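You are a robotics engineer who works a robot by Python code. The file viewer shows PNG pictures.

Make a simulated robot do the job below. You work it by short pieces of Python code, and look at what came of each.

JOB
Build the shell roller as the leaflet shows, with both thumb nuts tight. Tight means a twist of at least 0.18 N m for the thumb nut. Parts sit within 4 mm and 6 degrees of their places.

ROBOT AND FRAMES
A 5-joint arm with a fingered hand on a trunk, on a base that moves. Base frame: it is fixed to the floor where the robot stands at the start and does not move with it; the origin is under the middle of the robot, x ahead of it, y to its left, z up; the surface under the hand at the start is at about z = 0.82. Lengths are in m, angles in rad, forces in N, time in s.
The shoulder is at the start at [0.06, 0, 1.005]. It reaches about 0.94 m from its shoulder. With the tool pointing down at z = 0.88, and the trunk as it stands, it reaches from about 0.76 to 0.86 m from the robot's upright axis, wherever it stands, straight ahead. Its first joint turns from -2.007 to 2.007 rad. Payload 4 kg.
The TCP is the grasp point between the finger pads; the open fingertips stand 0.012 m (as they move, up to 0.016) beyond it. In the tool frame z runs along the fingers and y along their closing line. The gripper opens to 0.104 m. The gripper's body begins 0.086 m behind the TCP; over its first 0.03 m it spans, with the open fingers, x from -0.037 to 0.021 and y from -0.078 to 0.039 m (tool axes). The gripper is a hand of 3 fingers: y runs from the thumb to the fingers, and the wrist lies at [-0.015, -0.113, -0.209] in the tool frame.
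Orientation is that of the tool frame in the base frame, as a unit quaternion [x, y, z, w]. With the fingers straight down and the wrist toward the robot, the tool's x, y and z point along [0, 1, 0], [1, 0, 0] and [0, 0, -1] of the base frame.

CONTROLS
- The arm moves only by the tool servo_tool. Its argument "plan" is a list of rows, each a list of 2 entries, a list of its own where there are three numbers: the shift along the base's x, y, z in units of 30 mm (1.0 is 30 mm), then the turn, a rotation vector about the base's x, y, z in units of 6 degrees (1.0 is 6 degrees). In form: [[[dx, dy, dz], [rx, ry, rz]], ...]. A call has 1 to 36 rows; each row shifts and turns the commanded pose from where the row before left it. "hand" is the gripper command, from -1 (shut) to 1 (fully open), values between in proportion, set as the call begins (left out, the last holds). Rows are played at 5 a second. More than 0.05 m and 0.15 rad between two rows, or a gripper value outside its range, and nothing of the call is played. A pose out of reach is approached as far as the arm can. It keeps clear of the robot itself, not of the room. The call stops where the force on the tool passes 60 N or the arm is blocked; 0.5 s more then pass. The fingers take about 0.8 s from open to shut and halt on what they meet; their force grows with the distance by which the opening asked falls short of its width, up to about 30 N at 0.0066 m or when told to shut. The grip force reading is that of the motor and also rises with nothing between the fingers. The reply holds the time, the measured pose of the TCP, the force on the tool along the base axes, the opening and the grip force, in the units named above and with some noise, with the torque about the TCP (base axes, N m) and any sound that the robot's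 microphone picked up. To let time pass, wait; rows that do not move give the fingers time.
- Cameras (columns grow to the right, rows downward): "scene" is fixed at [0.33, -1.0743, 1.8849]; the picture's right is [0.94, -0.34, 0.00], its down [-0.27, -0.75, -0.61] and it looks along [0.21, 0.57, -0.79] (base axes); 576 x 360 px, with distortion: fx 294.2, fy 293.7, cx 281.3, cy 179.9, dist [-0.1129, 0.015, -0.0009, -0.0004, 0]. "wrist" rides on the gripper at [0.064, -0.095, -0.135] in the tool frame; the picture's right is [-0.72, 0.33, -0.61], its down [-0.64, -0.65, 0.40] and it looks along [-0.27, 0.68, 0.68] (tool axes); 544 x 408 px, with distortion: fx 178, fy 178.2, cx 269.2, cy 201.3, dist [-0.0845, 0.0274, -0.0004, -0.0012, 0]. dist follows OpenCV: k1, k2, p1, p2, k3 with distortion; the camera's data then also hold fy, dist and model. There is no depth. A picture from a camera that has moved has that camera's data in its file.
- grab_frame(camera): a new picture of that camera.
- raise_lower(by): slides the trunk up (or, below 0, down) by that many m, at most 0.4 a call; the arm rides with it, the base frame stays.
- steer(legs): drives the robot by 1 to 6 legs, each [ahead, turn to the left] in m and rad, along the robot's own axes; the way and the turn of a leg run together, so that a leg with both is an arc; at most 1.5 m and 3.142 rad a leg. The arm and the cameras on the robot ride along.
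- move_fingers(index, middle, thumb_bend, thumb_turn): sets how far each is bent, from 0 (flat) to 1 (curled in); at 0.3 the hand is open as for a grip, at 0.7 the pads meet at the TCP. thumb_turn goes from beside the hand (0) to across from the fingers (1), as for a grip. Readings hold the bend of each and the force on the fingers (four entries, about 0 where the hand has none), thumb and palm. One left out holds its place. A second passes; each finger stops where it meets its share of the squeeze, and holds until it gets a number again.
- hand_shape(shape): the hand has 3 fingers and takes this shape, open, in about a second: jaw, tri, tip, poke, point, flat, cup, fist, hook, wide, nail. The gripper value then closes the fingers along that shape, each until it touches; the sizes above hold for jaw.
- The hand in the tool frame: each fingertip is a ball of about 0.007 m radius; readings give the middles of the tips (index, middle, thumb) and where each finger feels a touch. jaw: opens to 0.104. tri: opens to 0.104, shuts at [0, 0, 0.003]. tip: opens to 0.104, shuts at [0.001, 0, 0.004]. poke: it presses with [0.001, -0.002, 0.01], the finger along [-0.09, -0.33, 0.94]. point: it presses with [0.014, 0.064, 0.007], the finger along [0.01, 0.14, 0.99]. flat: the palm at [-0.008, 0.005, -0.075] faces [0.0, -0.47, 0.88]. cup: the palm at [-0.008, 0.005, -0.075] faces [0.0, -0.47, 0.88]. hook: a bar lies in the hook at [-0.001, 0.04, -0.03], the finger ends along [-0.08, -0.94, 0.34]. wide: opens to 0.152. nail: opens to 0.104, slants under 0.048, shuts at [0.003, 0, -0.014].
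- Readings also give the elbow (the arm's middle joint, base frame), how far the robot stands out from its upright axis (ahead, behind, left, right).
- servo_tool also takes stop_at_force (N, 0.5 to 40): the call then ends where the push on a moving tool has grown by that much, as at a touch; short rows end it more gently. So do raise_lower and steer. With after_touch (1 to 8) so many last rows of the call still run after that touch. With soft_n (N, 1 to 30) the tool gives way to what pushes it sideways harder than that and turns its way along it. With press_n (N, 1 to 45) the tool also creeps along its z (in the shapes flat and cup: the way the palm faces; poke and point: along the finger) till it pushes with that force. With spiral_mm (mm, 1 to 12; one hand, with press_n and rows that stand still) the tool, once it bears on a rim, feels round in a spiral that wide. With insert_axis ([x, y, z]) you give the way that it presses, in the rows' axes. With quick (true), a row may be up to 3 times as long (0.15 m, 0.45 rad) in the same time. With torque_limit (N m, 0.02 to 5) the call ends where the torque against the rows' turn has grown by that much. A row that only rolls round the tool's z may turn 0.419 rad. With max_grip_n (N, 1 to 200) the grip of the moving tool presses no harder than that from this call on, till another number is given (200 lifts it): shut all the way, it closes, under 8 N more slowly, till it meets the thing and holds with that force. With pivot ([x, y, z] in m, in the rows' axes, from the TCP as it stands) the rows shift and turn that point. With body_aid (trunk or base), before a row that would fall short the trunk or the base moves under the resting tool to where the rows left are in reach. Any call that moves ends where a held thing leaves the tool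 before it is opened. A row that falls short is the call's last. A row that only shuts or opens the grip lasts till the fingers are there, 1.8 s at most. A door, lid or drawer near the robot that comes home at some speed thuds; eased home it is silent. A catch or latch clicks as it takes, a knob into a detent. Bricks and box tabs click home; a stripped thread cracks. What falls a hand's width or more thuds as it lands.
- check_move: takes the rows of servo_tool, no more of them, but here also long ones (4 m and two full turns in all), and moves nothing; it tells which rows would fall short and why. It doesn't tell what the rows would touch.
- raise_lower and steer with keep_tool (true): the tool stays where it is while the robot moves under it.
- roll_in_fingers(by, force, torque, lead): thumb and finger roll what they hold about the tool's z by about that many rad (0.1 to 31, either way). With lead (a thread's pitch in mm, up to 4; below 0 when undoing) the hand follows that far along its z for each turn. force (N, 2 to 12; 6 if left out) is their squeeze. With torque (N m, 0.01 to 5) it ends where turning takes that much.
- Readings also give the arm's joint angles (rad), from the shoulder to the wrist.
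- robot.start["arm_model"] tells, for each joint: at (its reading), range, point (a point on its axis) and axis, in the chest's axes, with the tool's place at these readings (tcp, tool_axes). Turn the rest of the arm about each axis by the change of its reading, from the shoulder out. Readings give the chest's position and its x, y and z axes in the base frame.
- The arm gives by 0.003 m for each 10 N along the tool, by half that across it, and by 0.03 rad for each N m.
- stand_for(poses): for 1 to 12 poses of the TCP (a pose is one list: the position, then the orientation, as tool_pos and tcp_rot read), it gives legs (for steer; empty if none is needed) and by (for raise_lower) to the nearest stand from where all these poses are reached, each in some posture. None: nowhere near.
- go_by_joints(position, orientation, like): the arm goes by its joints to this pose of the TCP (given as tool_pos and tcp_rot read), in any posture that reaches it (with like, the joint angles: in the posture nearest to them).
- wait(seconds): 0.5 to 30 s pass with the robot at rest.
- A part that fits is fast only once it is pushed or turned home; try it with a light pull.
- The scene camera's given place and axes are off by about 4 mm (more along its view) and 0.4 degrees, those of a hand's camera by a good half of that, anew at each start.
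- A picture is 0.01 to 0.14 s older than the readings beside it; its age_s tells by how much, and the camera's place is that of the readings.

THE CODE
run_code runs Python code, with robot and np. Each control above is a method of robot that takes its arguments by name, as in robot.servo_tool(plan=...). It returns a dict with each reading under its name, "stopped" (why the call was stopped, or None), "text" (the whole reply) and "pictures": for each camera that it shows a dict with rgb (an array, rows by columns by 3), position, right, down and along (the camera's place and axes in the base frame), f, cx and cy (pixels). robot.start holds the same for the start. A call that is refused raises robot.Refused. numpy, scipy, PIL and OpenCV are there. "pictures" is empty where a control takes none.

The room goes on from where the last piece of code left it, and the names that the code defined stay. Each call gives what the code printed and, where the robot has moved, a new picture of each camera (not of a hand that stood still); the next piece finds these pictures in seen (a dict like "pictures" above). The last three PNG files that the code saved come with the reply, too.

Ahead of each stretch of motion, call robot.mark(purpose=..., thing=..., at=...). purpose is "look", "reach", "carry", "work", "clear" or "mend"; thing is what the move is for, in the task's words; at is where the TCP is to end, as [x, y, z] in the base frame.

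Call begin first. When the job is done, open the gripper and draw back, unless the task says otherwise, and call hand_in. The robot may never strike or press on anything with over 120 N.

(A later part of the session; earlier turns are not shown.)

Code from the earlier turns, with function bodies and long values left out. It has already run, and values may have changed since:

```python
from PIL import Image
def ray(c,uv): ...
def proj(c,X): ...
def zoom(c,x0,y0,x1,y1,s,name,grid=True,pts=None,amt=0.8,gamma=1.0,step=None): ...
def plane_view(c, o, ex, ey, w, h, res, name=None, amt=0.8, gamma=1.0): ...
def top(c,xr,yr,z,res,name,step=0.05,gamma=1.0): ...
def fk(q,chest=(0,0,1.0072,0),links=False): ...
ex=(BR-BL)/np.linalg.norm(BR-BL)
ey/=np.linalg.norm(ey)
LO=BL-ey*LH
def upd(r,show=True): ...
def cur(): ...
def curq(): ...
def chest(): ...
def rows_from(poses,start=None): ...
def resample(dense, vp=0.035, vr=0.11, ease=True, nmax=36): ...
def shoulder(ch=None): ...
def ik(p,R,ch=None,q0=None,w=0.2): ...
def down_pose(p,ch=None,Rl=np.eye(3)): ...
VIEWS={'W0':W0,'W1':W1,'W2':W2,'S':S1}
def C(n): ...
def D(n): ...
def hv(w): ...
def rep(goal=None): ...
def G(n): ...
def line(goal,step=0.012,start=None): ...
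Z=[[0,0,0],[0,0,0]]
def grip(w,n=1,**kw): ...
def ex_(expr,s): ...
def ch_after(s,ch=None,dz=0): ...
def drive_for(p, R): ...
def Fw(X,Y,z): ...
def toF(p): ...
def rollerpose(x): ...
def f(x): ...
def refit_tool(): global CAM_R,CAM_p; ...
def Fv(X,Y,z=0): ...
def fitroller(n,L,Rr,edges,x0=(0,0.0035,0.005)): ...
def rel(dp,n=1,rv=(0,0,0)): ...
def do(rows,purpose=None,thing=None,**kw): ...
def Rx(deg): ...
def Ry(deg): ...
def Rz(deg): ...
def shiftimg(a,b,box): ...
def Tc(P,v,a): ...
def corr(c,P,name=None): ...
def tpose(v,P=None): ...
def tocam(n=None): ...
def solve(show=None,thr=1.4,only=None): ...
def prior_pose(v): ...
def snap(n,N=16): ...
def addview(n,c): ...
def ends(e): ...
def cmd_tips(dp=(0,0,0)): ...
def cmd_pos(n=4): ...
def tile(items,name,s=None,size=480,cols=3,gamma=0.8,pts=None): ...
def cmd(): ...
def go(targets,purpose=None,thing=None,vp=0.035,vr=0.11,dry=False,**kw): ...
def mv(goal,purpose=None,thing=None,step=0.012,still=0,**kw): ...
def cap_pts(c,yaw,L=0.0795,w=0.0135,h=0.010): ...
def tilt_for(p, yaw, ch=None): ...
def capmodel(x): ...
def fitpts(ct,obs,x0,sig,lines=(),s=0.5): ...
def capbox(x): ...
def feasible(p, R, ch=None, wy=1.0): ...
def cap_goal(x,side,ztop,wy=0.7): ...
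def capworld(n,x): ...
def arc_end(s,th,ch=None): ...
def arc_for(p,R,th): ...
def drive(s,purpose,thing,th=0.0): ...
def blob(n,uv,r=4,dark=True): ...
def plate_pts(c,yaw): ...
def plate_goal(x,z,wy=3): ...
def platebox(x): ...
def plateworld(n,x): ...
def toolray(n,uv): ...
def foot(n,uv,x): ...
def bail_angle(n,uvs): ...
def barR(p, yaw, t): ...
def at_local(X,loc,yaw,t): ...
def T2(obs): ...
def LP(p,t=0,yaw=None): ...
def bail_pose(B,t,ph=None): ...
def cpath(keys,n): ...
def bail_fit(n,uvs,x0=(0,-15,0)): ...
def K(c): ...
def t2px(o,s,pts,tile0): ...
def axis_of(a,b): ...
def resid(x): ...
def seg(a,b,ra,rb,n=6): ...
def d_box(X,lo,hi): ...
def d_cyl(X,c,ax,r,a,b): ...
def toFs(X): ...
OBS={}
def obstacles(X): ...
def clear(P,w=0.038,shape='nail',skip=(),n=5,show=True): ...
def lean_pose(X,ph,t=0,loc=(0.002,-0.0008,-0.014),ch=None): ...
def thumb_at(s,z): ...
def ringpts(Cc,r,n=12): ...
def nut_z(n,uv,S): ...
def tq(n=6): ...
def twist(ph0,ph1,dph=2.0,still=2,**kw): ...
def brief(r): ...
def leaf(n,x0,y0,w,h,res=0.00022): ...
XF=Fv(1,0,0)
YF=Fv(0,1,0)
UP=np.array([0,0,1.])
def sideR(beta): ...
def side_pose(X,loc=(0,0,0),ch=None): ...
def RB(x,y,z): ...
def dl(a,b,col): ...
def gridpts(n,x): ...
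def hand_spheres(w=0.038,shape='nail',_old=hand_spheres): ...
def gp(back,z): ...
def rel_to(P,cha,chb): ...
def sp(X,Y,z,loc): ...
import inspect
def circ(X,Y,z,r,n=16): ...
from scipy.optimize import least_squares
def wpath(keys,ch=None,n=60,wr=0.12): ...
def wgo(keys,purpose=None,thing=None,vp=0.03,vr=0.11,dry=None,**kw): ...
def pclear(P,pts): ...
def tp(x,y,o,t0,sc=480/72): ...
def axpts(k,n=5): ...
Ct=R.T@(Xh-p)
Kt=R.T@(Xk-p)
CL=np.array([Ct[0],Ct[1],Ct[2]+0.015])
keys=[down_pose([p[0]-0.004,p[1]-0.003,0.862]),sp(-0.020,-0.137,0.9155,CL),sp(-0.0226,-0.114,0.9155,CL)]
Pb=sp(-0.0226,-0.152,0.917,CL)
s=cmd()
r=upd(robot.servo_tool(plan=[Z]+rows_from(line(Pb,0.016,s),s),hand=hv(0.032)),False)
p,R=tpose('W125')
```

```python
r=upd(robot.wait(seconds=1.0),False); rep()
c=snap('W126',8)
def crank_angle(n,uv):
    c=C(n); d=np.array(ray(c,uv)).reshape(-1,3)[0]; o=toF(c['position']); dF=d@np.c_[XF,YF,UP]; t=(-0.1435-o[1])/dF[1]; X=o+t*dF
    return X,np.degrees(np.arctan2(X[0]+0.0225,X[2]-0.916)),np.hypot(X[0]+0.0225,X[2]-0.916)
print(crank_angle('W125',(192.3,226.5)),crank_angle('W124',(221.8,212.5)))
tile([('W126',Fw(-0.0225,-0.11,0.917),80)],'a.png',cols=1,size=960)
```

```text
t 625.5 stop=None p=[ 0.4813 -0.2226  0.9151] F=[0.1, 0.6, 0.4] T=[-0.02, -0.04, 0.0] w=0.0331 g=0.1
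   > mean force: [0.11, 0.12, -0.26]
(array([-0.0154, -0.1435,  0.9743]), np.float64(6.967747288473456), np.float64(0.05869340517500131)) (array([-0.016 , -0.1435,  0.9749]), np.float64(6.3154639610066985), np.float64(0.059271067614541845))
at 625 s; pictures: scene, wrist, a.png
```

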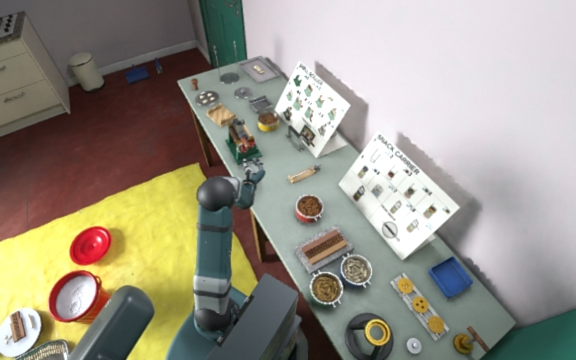

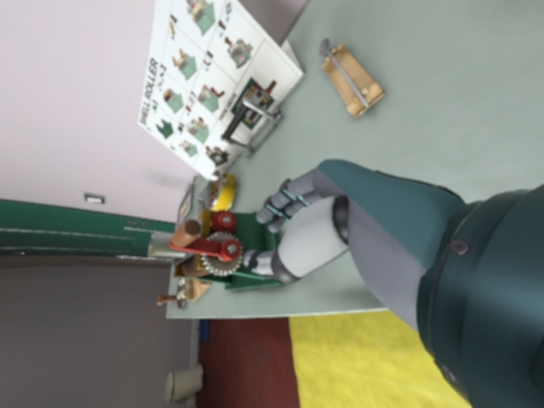

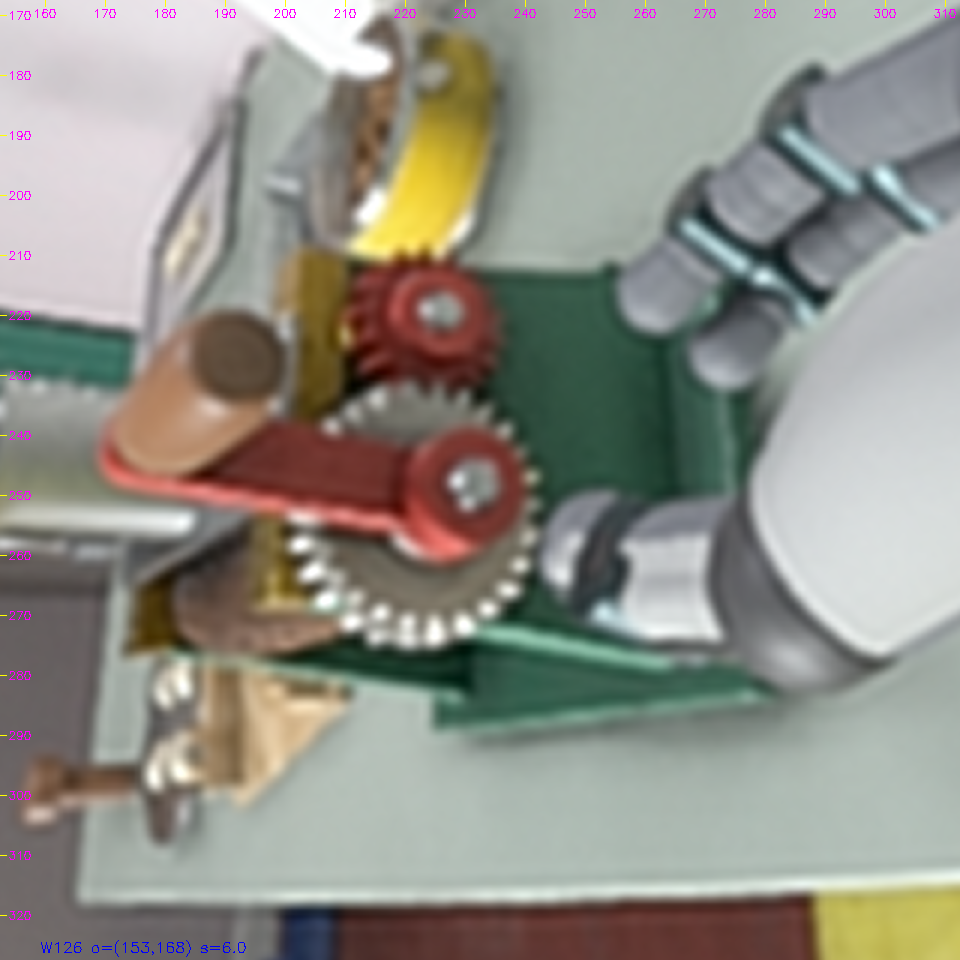

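```python
def pose_tr(X,th,ro,loc=(0,0,0),ch=None):
    ch=chest() if ch is None else ch
    full=lambda a: np.r_[a,th-a[1]-a[2],ro]
    def f(a):
        p,R=fk(full(a),ch); return p+R@np.array(loc)-X
    a=least_squares(f,ik(*cur())[0][:3]).x; return fk(full(a),ch)
qs_=ik(*cur())[0]; qd_=ik(*down_pose(Fw(0,-0.13,0.9)))[0]; print(qs_,qd_)
def hpos(a,Y=-0.133): a=np.radians(a); return Fw(-0.0225+0.0595*np.sin(a),Y,0.916+0.0595*np.cos(a))
def set_crank(a):
    h=hpos(a,0); OBS['handle']=(h,YF,0.0092,-0.1435,-0.094); OBS['chub']=(Fw(-0.0225,0,0.916),YF,0.0105,-0.1035,-0.088)
    d=np.sin(np.radians(a))*XF+np.cos(np.radians(a))*UP; OBS['carm']=(Fw(-0.0225,-0.088,0.916),d,0.0085,0,0.069)
ths=qs_[1:4].sum(); thd=qd_[1:4].sum()
for s_ in (0.25,0.35,0.45):
    th=ths+(thd-ths)*s_; ro=qs_[4]*(1-s_)
    for a in (7,90,180):
        set_crank(a); P=pose_tr(hpos(a),th,ro,(0,-0.001,0.003))
        print(s_,a,'z',(P[1][:,2]@np.c_[XF,YF,UP]).round(2),'y',(P[1][:,1]@np.c_[XF,YF,UP]).round(2),clear(P,0.017,'tri',n=6,show=False)[:6])
```

```text
[ 1.14    0.6105  2.0704 -0.7995  2.0174] [ 1.1266  0.7014  1.3474  0.447  -0.0001]
0.25 7 z [-0.12  0.91 -0.39] y [ 0.97  0.03 -0.23] [(-1.7, 'thumb', 'handle'), (1.5, 'index', 'handle'), (2.3, 'middle', 'handle'), (27.7, 'index', 'carm'), (32.2, 'thumb', 'carm'), (34.2, 'middle', 'carm')]
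0.25 90 z [-0.07  0.92 -0.39] y [ 0.97 -0.03 -0.23] [(-1.7, 'thumb', 'handle'), (1.7, 'index', 'handle'), (2.1, 'middle', 'handle'), (26.6, 'index', 'carm'), (29.2, 'thumb', 'carm'), (34.5, 'middle', 'carm')]
0.25 180 z [-0.13  0.91 -0.39] y [ 0.97  0.04 -0.23] [(-1.7, 'thumb', 'handle'), (1.4, 'index', 'handle'), (2.3, 'middle', 'handle'), (15.0, 'middle', 'table'), (24.9, 'palm', 'table'), (27.8, 'index', 'carm')]
0.35 7 z [-0.15  0.83 -0.53] y [ 0.99  0.1  -0.12] [(-1.8, 'thumb', 'handle'), (0.7, 'index', 'handle'), (2.2, 'middle', 'handle'), (25.2, 'index', 'carm'), (33.1, 'thumb', 'carm'), (35.0, 'middle', 'carm')]
0.35 90 z [-0.1   0.84 -0.53] y [ 0.99  0.04 -0.12] [(-1.7, 'thumb', 'handle'), (1.1, 'index', 'handle'), (2.1, 'middle', 'handle'), (24.3, 'index', 'carm'), (30.1, 'thumb', 'carm'), (34.7, 'middle', 'carm')]
0.35 180 z [-0.16  0.83 -0.53] y [ 0.99  0.11 -0.12] [(-1.8, 'thumb', 'handle'), (0.6, 'index', 'handle'), (2.2, 'middle', 'handle'), (17.0, 'middle', 'table'), (25.3, 'index', 'carm'), (29.3, 'thumb', 'table')]
0.45 7 z [-0.17  0.73 -0.67] y [ 0.98  0.19 -0.04] [(-2.0, 'thumb', 'handle'), (-0.6, 'index', 'handle'), (2.3, 'middle', 'handle'), (22.4, 'index', 'carm'), (34.3, 'thumb', 'carm'), (35.0, 'middle', 'carm')]
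0.45 90 z [-0.12  0.74 -0.67] y [ 0.99  0.13 -0.04] [(-1.8, 'thumb', 'handle'), (-0.1, 'index', 'handle'), (2.1, 'middle', 'handle'), (21.7, 'index', 'carm'), (31.4, 'thumb', 'carm'), (34.3, 'middle', 'carm')]
0.45 180 z [-0.17  0.73 -0.67] y [ 0.98  0.2  -0.04] [(-2.0, 'thumb', 'handle'), (-0.7, 'index', 'handle'), (2.3, 'middle', 'handle'), (19.2, 'middle', 'table'), (22.5, 'index', 'carm'), (28.0, 'thumb', 'table')]
at 625 s; pictures: none, as the robot has not moved
```

```python
s_=0.25; th=ths+(thd-ths)*s_; ro=qs_[4]*(1-s_); HL=(0,-0.0015,0.003)
set_crank(7)
keys=[pose_tr(hpos(7,-0.160),th,ro,HL),pose_tr(hpos(7,-0.133),th,ro,HL)]
poses=resample(wpath([cmd()]+keys),0.02,0.11)
for P in poses: print(P[0].round(3), clear(P,0.033,'tri',n=2,show=False)[:2])
if min(clear(P,0.033,'tri',show=False)[0][0] for P in poses)>3:
    r=wgo(keys,'reach','crank',vp=0.02)
    r=grip(0.012,n=1,max_grip_n=2)
    c=snap('W127',8); tile([('W127',hpos(7),60)],'a.png',cols=1,size=800)
```

```text
[ 0.483 -0.222  0.921] [(39.0, 'thumb', 'handle'), (47.1, 'index', 'handle')]
[ 0.485 -0.222  0.93 ] [(32.2, 'thumb', 'handle'), (38.3, 'index', 'handle')]
[ 0.487 -0.222  0.942] [(24.8, 'thumb', 'handle'), (28.3, 'index', 'handle')]
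[ 0.489 -0.221  0.954] [(19.1, 'thumb', 'handle'), (20.2, 'index', 'handle')]
[ 0.491 -0.22   0.966] [(15.2, 'index', 'handle'), (15.9, 'thumb', 'handle')]
[ 0.491 -0.214  0.976] [(11.2, 'thumb', 'handle'), (11.4, 'index', 'handle')]
[ 0.49  -0.199  0.976] [(5.6, 'thumb', 'handle'), (9.6, 'index', 'handle')]
[ 0.489 -0.191  0.976] [(5.8, 'thumb', 'handle'), (9.4, 'index', 'handle')]
t 627.4 stop=None p=[ 0.4889 -0.191   0.9761] F=[-0.3, -1.1, -0.7] T=[0.02, 0.02, -0.01] w=0.0331 g=0.1 err mm [0.2 0.1 0.2] deg [-0.   0.   0.1]
t 628.9 stop=None p=[ 0.4889 -0.1911  0.9762] F=[-0.1, -0.4, 0.6] T=[0.0, 0.0, 0.04] w=0.0168 g=2.0
   > mean force: [0.24, -0.22, -0.18]
   > touch: [[0.0059, 0.0081, 0.0051], [-0.0049, 0.0075, 0.0029], [0.0004, -0.0103, 0.0034]]
[[0.0092, 0.0126, 0.0035], [-0.0081, 0.0133, 0.0028], [0.0003, -0.0174, 0.0025]] [0.9, 0.8, 0.0, 0.0, 1.6, 0.1]
at 629 s; pictures: scene, wrist, a.png
```

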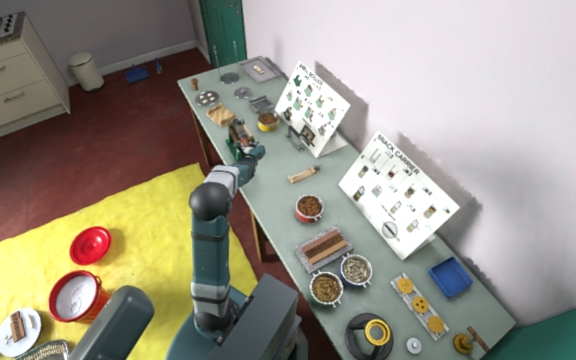

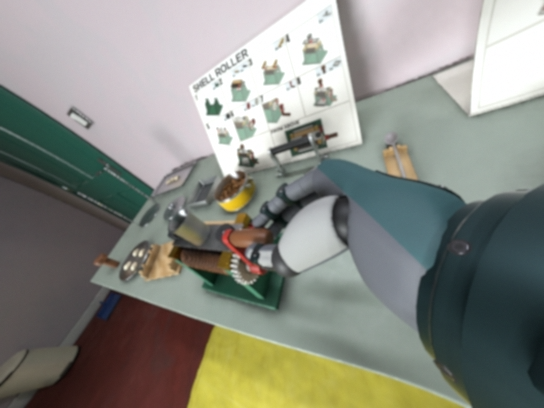

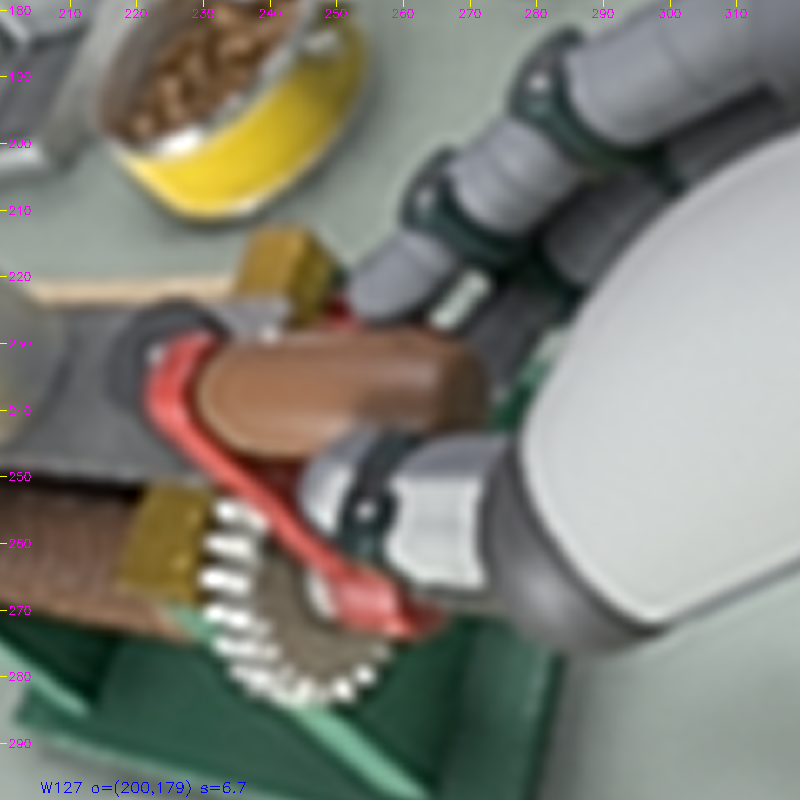

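```python
angs=np.linspace(7,180,30)[1:]
poses=[pose_tr(hpos(a),th,ro,HL) for a in angs]
s=cmd(); robot.mark(purpose='work',thing='crank',at=list(map(float,poses[-1][0])))
r=upd(robot.servo_tool(plan=rows_from(poses,s),stop_at_force=4),False); rep(poses[-1])
p,R=cur(); X=toF(p+R@np.array(HL)); print(X,np.degrees(np.arctan2(X[0]+0.0225,X[2]-0.916)), r['fingertips'],r['finger forces'])
c=snap('W128',8); tile([('W128',p,70)],'a.png',cols=1,size=800)
```

```text
t 636.6 stop=None p=[ 0.4795 -0.1917  0.8579] F=[2.1, -2.0, 0.6] T=[-0.05, 0.04, 0.02] w=0.0160 g=2.5 err mm [-2.1  0.2  0.6] deg [ 0.1 -0.   0.1]
   > touch: [[0.0057, 0.0074, 0.006], [-0.006, 0.0083, 0.0035], [0.0, -0.0103, 0.0044]]
[-0.0245 -0.1326  0.8571] -178.02311693747382 [[0.0092, 0.0126, 0.0035], [-0.0095, 0.0132, 0.0027], [0.0003, -0.0158, 0.0017]] [0.7, 3.3, 0.1, 0.0, 1.7, 0.1]
at 637 s; pictures: scene, wrist, a.png
```

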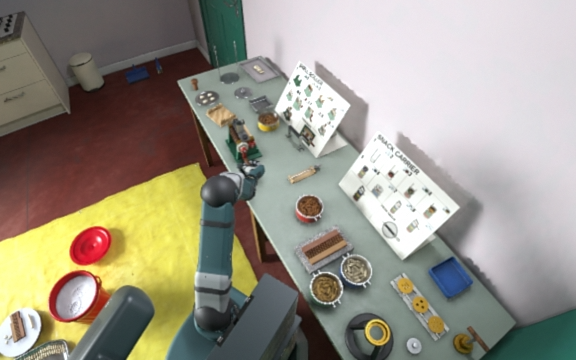

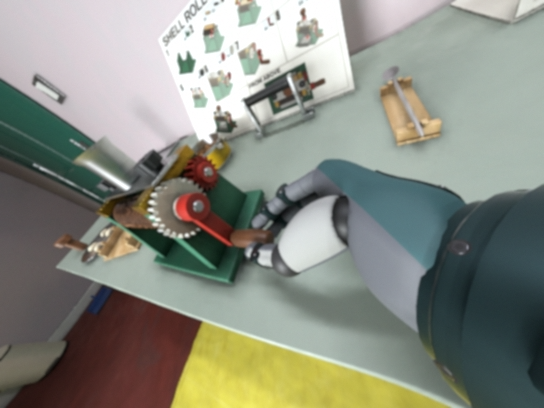

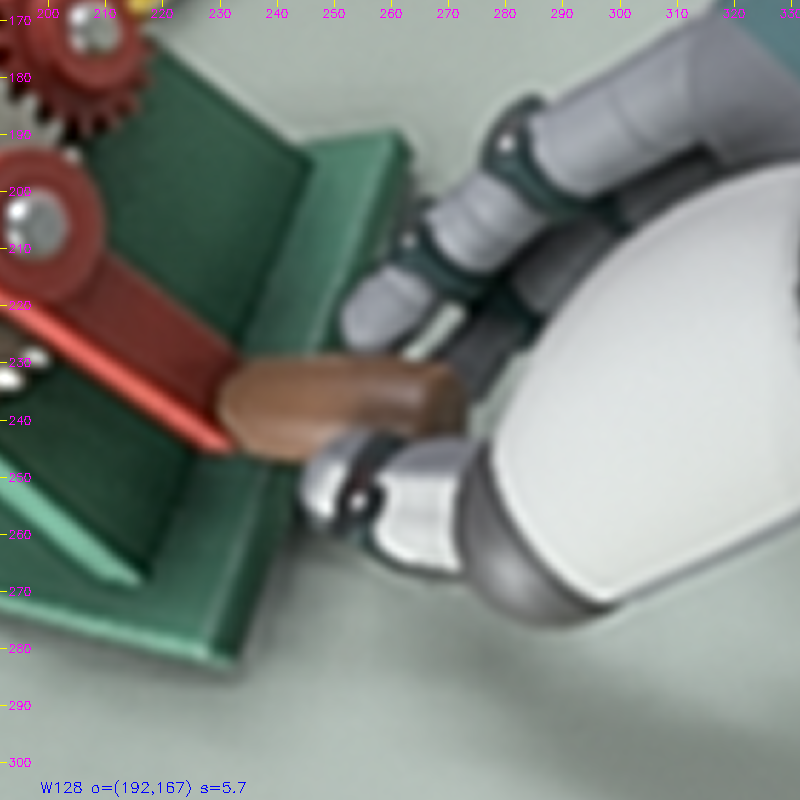

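```python
Xt=np.array([0.668,0.24,0.835]); Xp=np.array([0.342,0.545,0.85])
def best(X,k=12,rad=30):
    out=[]
    for n in VIEWS:
        try: c=C(n)
        except Exception: continue
        uv=proj(c,X)[0]; H,W=c['rgb'].shape[:2]; d=np.linalg.norm(np.array(c['position'])-X); dirn=(X-np.array(c['position']))/d
        if rad<uv[0]<W-rad and rad<uv[1]<H-rad and dirn@np.array(c['along'])>0.4: out.append((round(d,3),n,uv.round(0).tolist(),np.array(c['position']).round(2).tolist()))
    return sorted(out)[:k]
for b in best(Xt,24): print(b)
print()
for b in best(Xp,16,15): print(b)
```

```text
(np.float64(0.259), 'W108', [285.0, 176.0], [0.47, 0.16, 0.98])
(np.float64(0.265), 'W107', [283.0, 177.0], [0.47, 0.15, 0.99])
(np.float64(0.265), 'W111', [295.0, 167.0], [0.46, 0.15, 0.97])
(np.float64(0.266), 'W110', [295.0, 167.0], [0.46, 0.15, 0.97])
(np.float64(0.28), 'W109', [293.0, 166.0], [0.45, 0.14, 0.98])
(np.float64(0.28), 'W112', [284.0, 176.0], [0.46, 0.15, 0.99])
(np.float64(0.293), 'W17', [388.0, 166.0], [0.45, 0.31, 1.02])
(np.float64(0.305), 'W16', [354.0, 182.0], [0.48, 0.32, 1.06])
(np.float64(0.316), 'W106', [255.0, 194.0], [0.46, 0.15, 1.06])
(np.float64(0.395), 'W41', [95.0, 154.0], [0.46, 0.16, 1.16])
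(np.float64(0.403), 'W5', [327.0, 171.0], [0.3, 0.24, 0.99])
(np.float64(0.411), 'W39', [182.0, 91.0], [0.39, 0.06, 1.07])
(np.float64(0.423), 'W4', [310.0, 183.0], [0.3, 0.24, 1.04])
(np.float64(0.435), 'W38', [178.0, 106.0], [0.38, 0.06, 1.11])
(np.float64(0.439), 'W21', [136.0, 118.0], [0.46, 0.01, 1.14])
(np.float64(0.443), 'W104', [216.0, 132.0], [0.38, 0.02, 1.09])
(np.float64(0.444), 'W102', [214.0, 131.0], [0.38, 0.01, 1.09])
(np.float64(0.446), 'W103', [230.0, 129.0], [0.37, 0.01, 1.08])
(np.float64(0.45), 'W99', [247.0, 129.0], [0.37, 0.01, 1.08])
(np.float64(0.451), 'W100', [247.0, 129.0], [0.37, 0.01, 1.08])
(np.float64(0.452), 'W15', [179.0, 68.0], [0.36, -0.01, 1.06])
(np.float64(0.452), 'W2', [272.0, 199.0], [0.33, 0.21, 1.14])
(np.float64(0.453), 'W14', [180.0, 68.0], [0.36, -0.01, 1.06])
(np.float64(0.453), 'W98', [246.0, 130.0], [0.37, 0.01, 1.08])

(np.float64(0.206), 'W36', [321.0, 306.0], [0.28, 0.7, 0.97])
(np.float64(0.218), 'W37', [307.0, 306.0], [0.28, 0.7, 0.99])
(np.float64(0.234), 'W35', [294.0, 309.0], [0.28, 0.7, 1.01])
(np.float64(0.351), 'W34', [254.0, 292.0], [0.25, 0.72, 1.14])
(np.float64(0.407), 'W30', [184.0, 128.0], [0.26, 0.26, 1.13])
(np.float64(0.848), 'W115', [172.0, 312.0], [0.49, -0.27, 1.02])
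(np.float64(0.858), 'W119', [173.0, 296.0], [0.46, -0.29, 1.02])
(np.float64(0.858), 'W120', [174.0, 295.0], [0.46, -0.29, 1.02])
(np.float64(0.859), 'W128', [74.0, 244.0], [0.43, -0.3, 0.99])
(np.float64(0.865), 'W124', [172.0, 296.0], [0.46, -0.29, 1.02])
(np.float64(0.873), 'W114', [165.0, 314.0], [0.48, -0.3, 1.01])
(np.float64(0.885), 'W127', [108.0, 262.0], [0.44, -0.3, 1.11])
(np.float64(0.888), 'W118', [171.0, 297.0], [0.46, -0.32, 1.02])
(np.float64(0.889), 'W123', [170.0, 297.0], [0.46, -0.32, 1.02])
(np.float64(0.921), 'W113', [196.0, 317.0], [0.46, -0.32, 1.14])
(np.float64(0.928), 'W126', [167.0, 299.0], [0.45, -0.36, 1.02])
at 637 s; pictures: none, as the robot has not moved
```

```python
tile([('W108',Xt,60),('W17',Xt,60),('W106',Xt,55),('W5',Xt,45),('W41',Xt,45),('W104',Xt,45)],'a.png',gamma=1.1)
tile([('W36',Xp,45),('W35',Xp,45),('W30',Xp,25),('W34',Xp,30),('W115',Xp,15),('W128',Xp,15)],'b.png',gamma=0.8)
c=D('W122'); zoom(c,440,125,544,215,9,'c.png',amt=0.2)
```

```text
at 637 s; pictures: a.png, b.png, c.png
```

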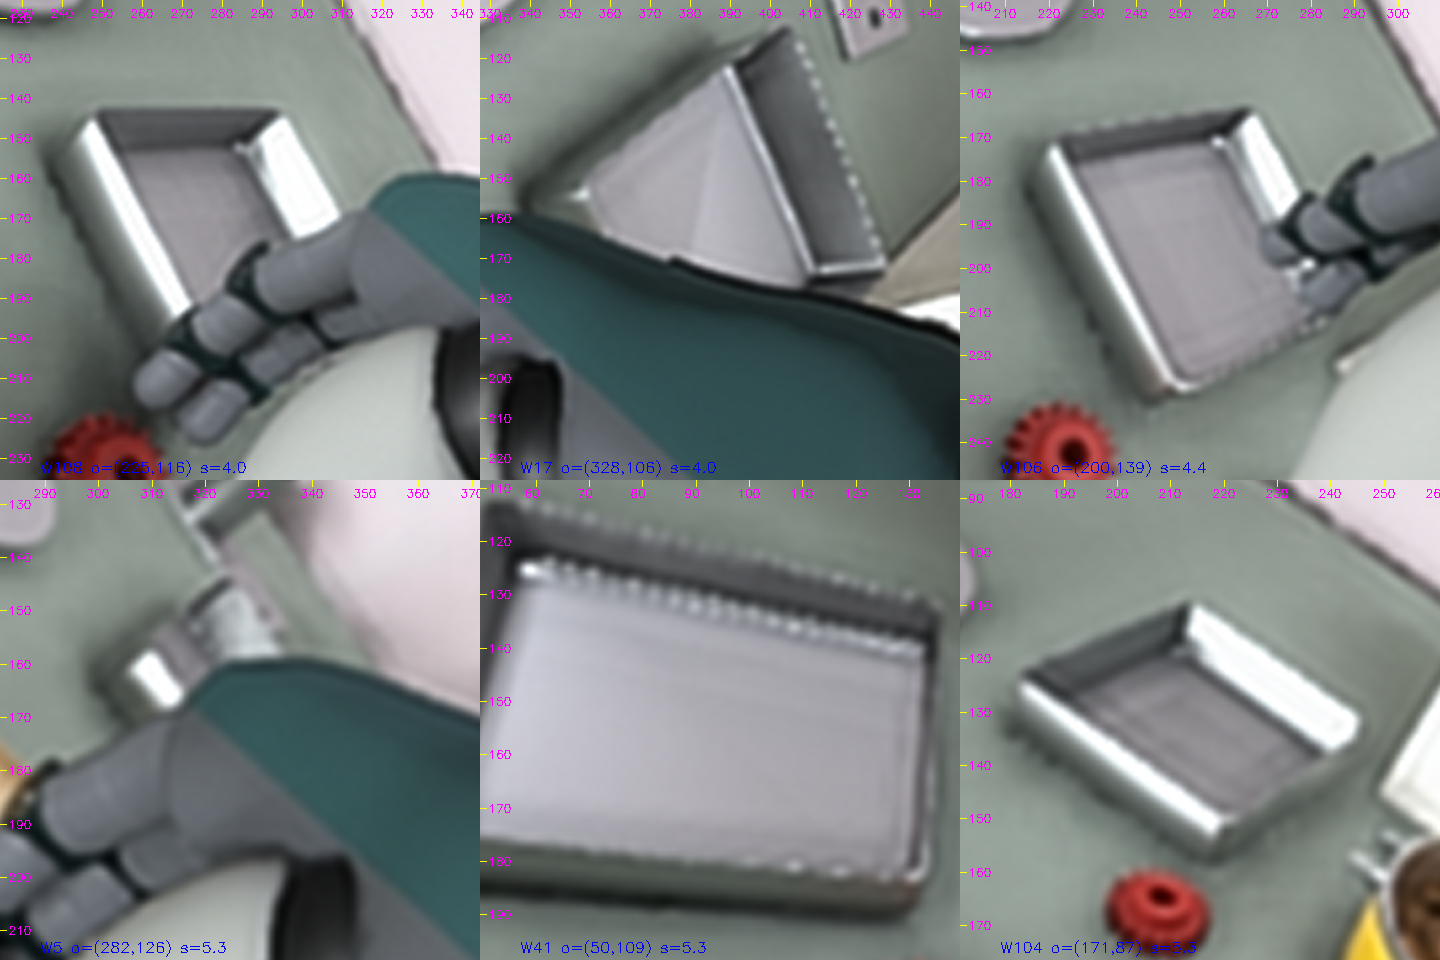

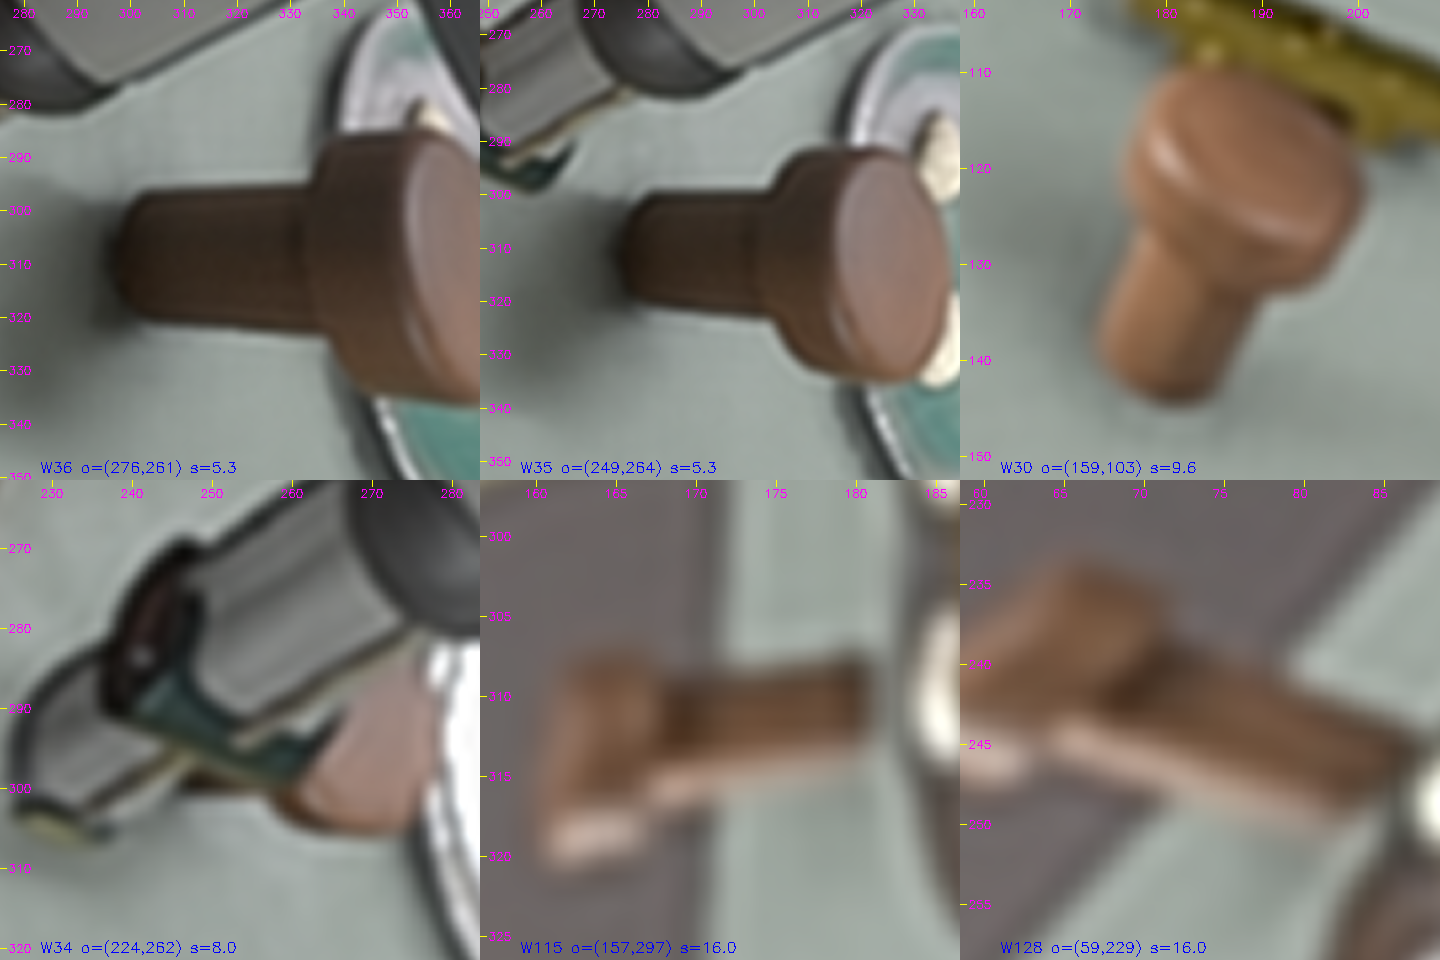

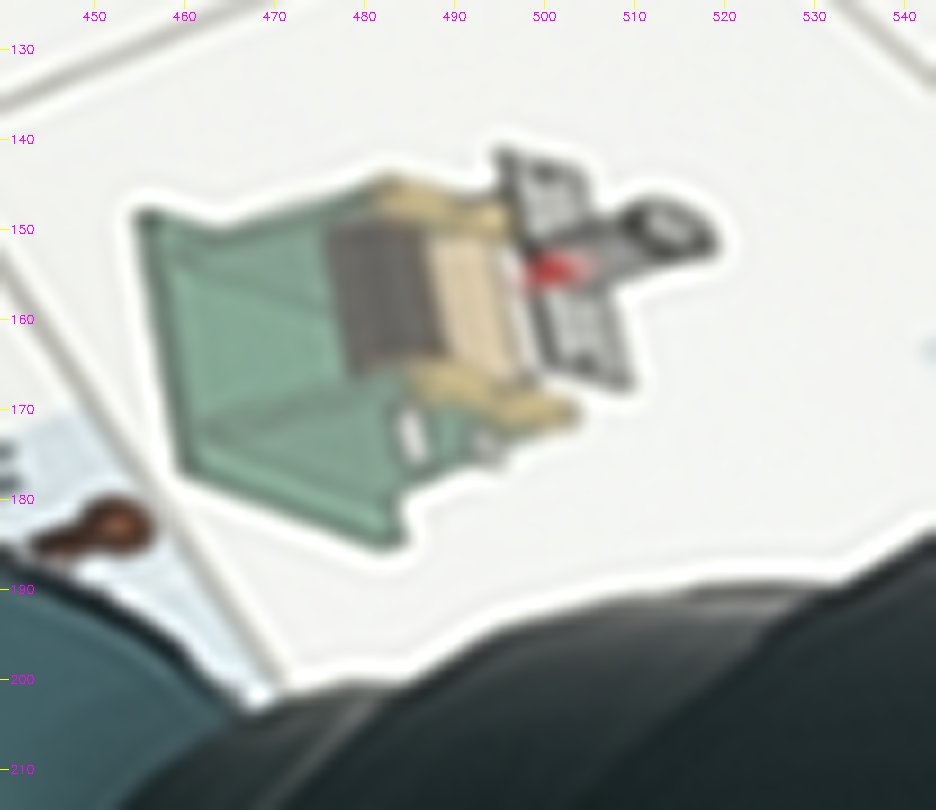

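```python
def tq(x,y,o,t0,sc): return ((x-t0[0])/sc+o[0]-0.5,(y-t0[1])/sc+o[1]-0.5)
topo=[('W35',tq(892,265,(249,264),(480,0),480/90)),('W30',tq(1253,160,(159,103),(960,0),9.6)),('W115',tq(552,765,(157,297),(480,480),16))]
print(T2(topo))
bot=[('W35',tq(655,250,(249,264),(480,0),480/90)),('W36',tq(150,257,(276,261),(0,0),480/90)),('W30',tq(1160,358,(159,103),(960,0),9.6)),('W115',tq(868,705,(157,297),(480,480),16))]
print(T2(bot))
def cylpts(c,r,z,n=12): return np.array([[c[0]+r*np.cos(a),c[1]+r*np.sin(a),z] for a in np.linspace(0,2*np.pi,n,endpoint=False)])
Xk=T2(topo)[0]
pts=np.r_[cylpts(Xk,0.0195,Xk[2]),cylpts(Xk,0.0195,Xk[2]-0.02),cylpts(Xk,0.013,0.822)]
tile([('W36',Xp+[0,0,.01],55),('W35',Xp+[0,0,.01],45),('W30',Xp+[0,0,.01],25),('W115',Xp+[0,0,.01],15)],'b.png',gamma=0.8,pts=pts,cols=2)
print(LO,ex,ey)
for n in ['W127','W128','W122','W121']:
    pass
ims=[plane_view(D(n),LO+ex*0.0+ey*0.0,ex,ey,0.36,0.27,0.0004,amt=0) for n in ['W121','W127']]
Image.fromarray(np.concatenate(ims,1)).save('c.png')
```

```text
(array([0.3415, 0.5357, 0.8863]), [[0.2, 1.1], [0.7, -0.4], [0.3, -0.0]])
(array([0.3426, 0.5375, 0.8206]), [[-0.3, -0.1], [-0.1, -0.4], [0.1, 0.4], [-0.3, 0.2]])
[0.885  0.1976 1.0864] [ 0.172  -0.9851  0.    ] [-0.4797 -0.0837 -0.8734]
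at 637 s; pictures: b.png, c.png
```

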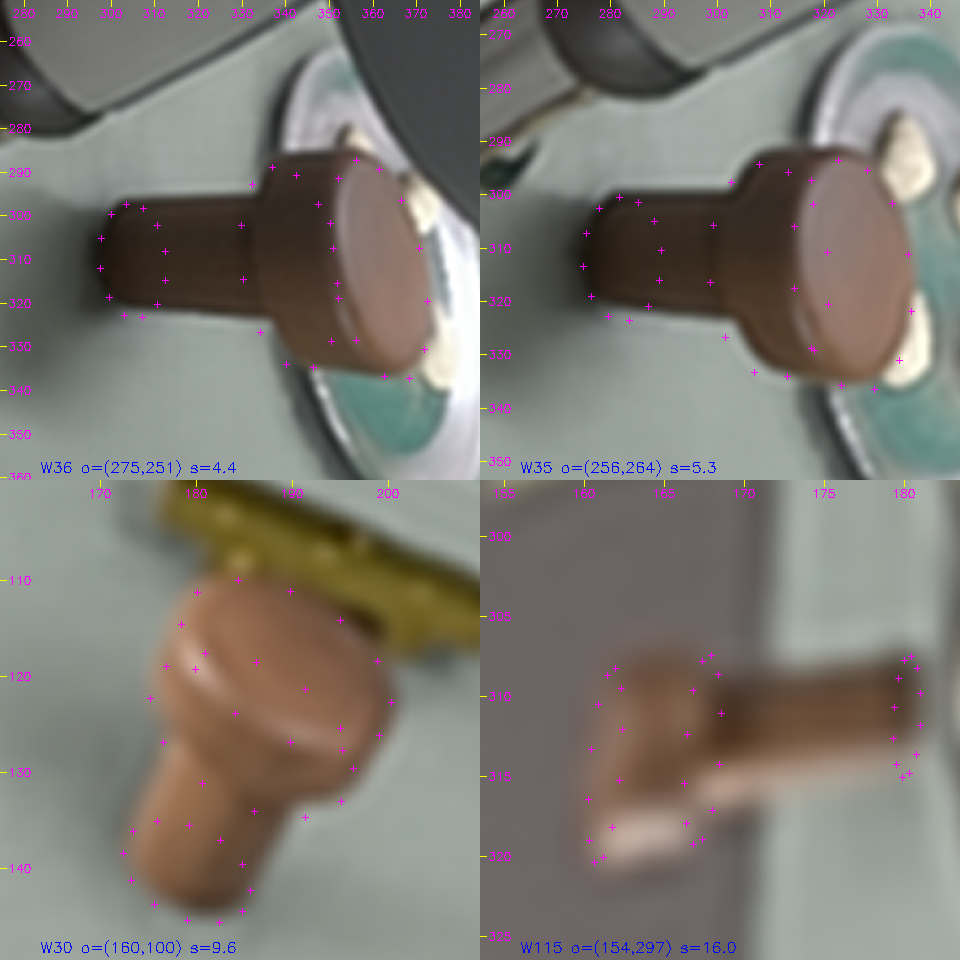

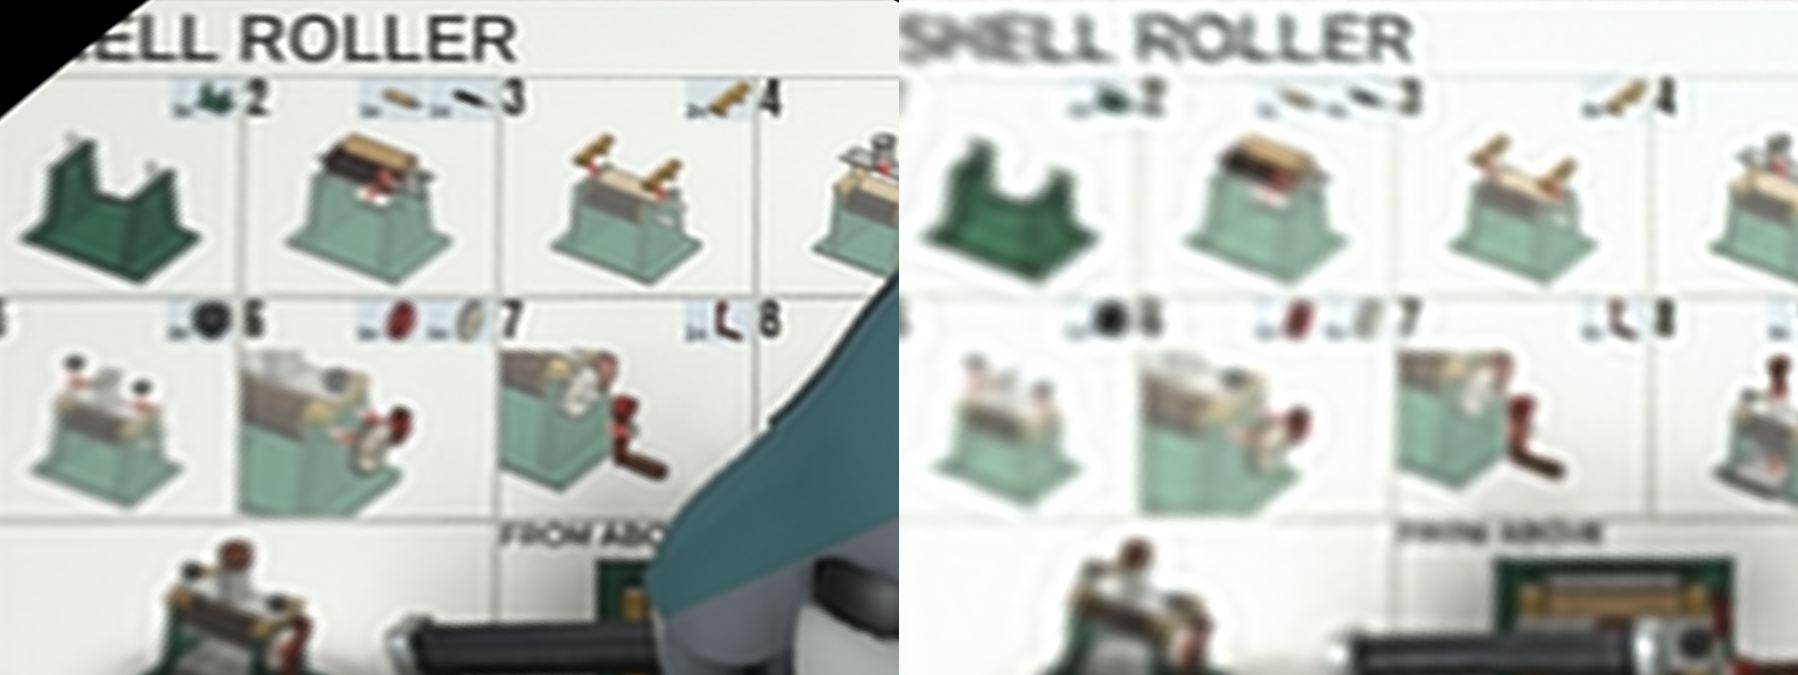

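```python
print(robot.start['arm_model'])
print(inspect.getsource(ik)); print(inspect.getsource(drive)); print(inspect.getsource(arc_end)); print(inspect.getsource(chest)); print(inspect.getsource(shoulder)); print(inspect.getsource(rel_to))
top(C('S'),(-1.3,0.8),(-1.2,1.3),0.0,0.0025,'a.png',step=0.2)
top(C('S10'),(-1.3,0.8),(-1.2,1.3),0.0,0.0025,'b.png',step=0.2)
print(robot.start['text'][:1500])
```

```text
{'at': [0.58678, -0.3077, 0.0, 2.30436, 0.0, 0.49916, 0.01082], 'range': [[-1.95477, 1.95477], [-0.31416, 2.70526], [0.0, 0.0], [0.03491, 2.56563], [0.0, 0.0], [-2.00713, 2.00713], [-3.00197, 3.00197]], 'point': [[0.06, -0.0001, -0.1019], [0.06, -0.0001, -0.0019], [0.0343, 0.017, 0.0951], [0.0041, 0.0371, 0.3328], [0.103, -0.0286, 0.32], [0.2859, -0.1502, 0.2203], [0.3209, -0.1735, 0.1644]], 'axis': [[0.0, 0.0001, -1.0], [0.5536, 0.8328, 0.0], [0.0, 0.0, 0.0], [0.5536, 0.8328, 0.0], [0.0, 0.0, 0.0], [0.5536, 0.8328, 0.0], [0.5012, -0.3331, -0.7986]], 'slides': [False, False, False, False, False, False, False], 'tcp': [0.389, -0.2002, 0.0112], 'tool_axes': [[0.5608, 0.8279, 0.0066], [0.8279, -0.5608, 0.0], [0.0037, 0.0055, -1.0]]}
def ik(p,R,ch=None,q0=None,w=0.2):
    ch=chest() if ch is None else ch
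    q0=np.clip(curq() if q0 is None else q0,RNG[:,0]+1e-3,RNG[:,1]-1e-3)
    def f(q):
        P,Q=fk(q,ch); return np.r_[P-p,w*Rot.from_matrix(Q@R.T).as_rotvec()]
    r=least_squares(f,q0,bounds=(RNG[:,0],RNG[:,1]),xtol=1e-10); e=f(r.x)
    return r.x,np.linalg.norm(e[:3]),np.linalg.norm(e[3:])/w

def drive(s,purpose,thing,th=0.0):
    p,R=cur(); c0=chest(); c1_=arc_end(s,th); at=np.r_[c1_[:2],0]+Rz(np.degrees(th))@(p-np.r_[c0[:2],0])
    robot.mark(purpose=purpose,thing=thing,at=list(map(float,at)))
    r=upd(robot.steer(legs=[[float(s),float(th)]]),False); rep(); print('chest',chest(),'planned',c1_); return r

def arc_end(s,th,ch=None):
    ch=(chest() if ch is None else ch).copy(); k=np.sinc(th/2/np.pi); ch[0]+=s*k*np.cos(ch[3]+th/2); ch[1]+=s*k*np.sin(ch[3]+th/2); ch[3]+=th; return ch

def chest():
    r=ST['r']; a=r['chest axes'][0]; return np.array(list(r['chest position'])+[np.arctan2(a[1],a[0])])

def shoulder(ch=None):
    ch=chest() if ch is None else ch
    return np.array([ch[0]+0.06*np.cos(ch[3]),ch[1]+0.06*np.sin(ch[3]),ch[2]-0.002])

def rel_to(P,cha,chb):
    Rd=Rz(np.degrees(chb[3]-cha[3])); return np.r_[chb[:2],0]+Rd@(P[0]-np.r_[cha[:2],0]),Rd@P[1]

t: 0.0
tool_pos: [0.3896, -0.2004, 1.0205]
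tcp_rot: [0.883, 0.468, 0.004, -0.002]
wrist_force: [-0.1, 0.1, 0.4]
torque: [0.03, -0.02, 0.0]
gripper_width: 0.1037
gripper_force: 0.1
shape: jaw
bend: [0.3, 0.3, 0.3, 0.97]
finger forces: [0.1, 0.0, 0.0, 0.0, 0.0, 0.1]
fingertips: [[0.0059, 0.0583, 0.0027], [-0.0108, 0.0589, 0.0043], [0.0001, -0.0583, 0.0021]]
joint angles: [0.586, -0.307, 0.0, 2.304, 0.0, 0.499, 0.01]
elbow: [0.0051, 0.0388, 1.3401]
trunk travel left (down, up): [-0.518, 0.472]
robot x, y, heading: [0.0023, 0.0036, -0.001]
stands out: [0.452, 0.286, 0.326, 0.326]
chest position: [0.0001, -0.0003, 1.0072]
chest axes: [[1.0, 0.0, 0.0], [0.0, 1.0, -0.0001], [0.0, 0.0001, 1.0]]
at 637 s; pictures: a.png, b.png
```

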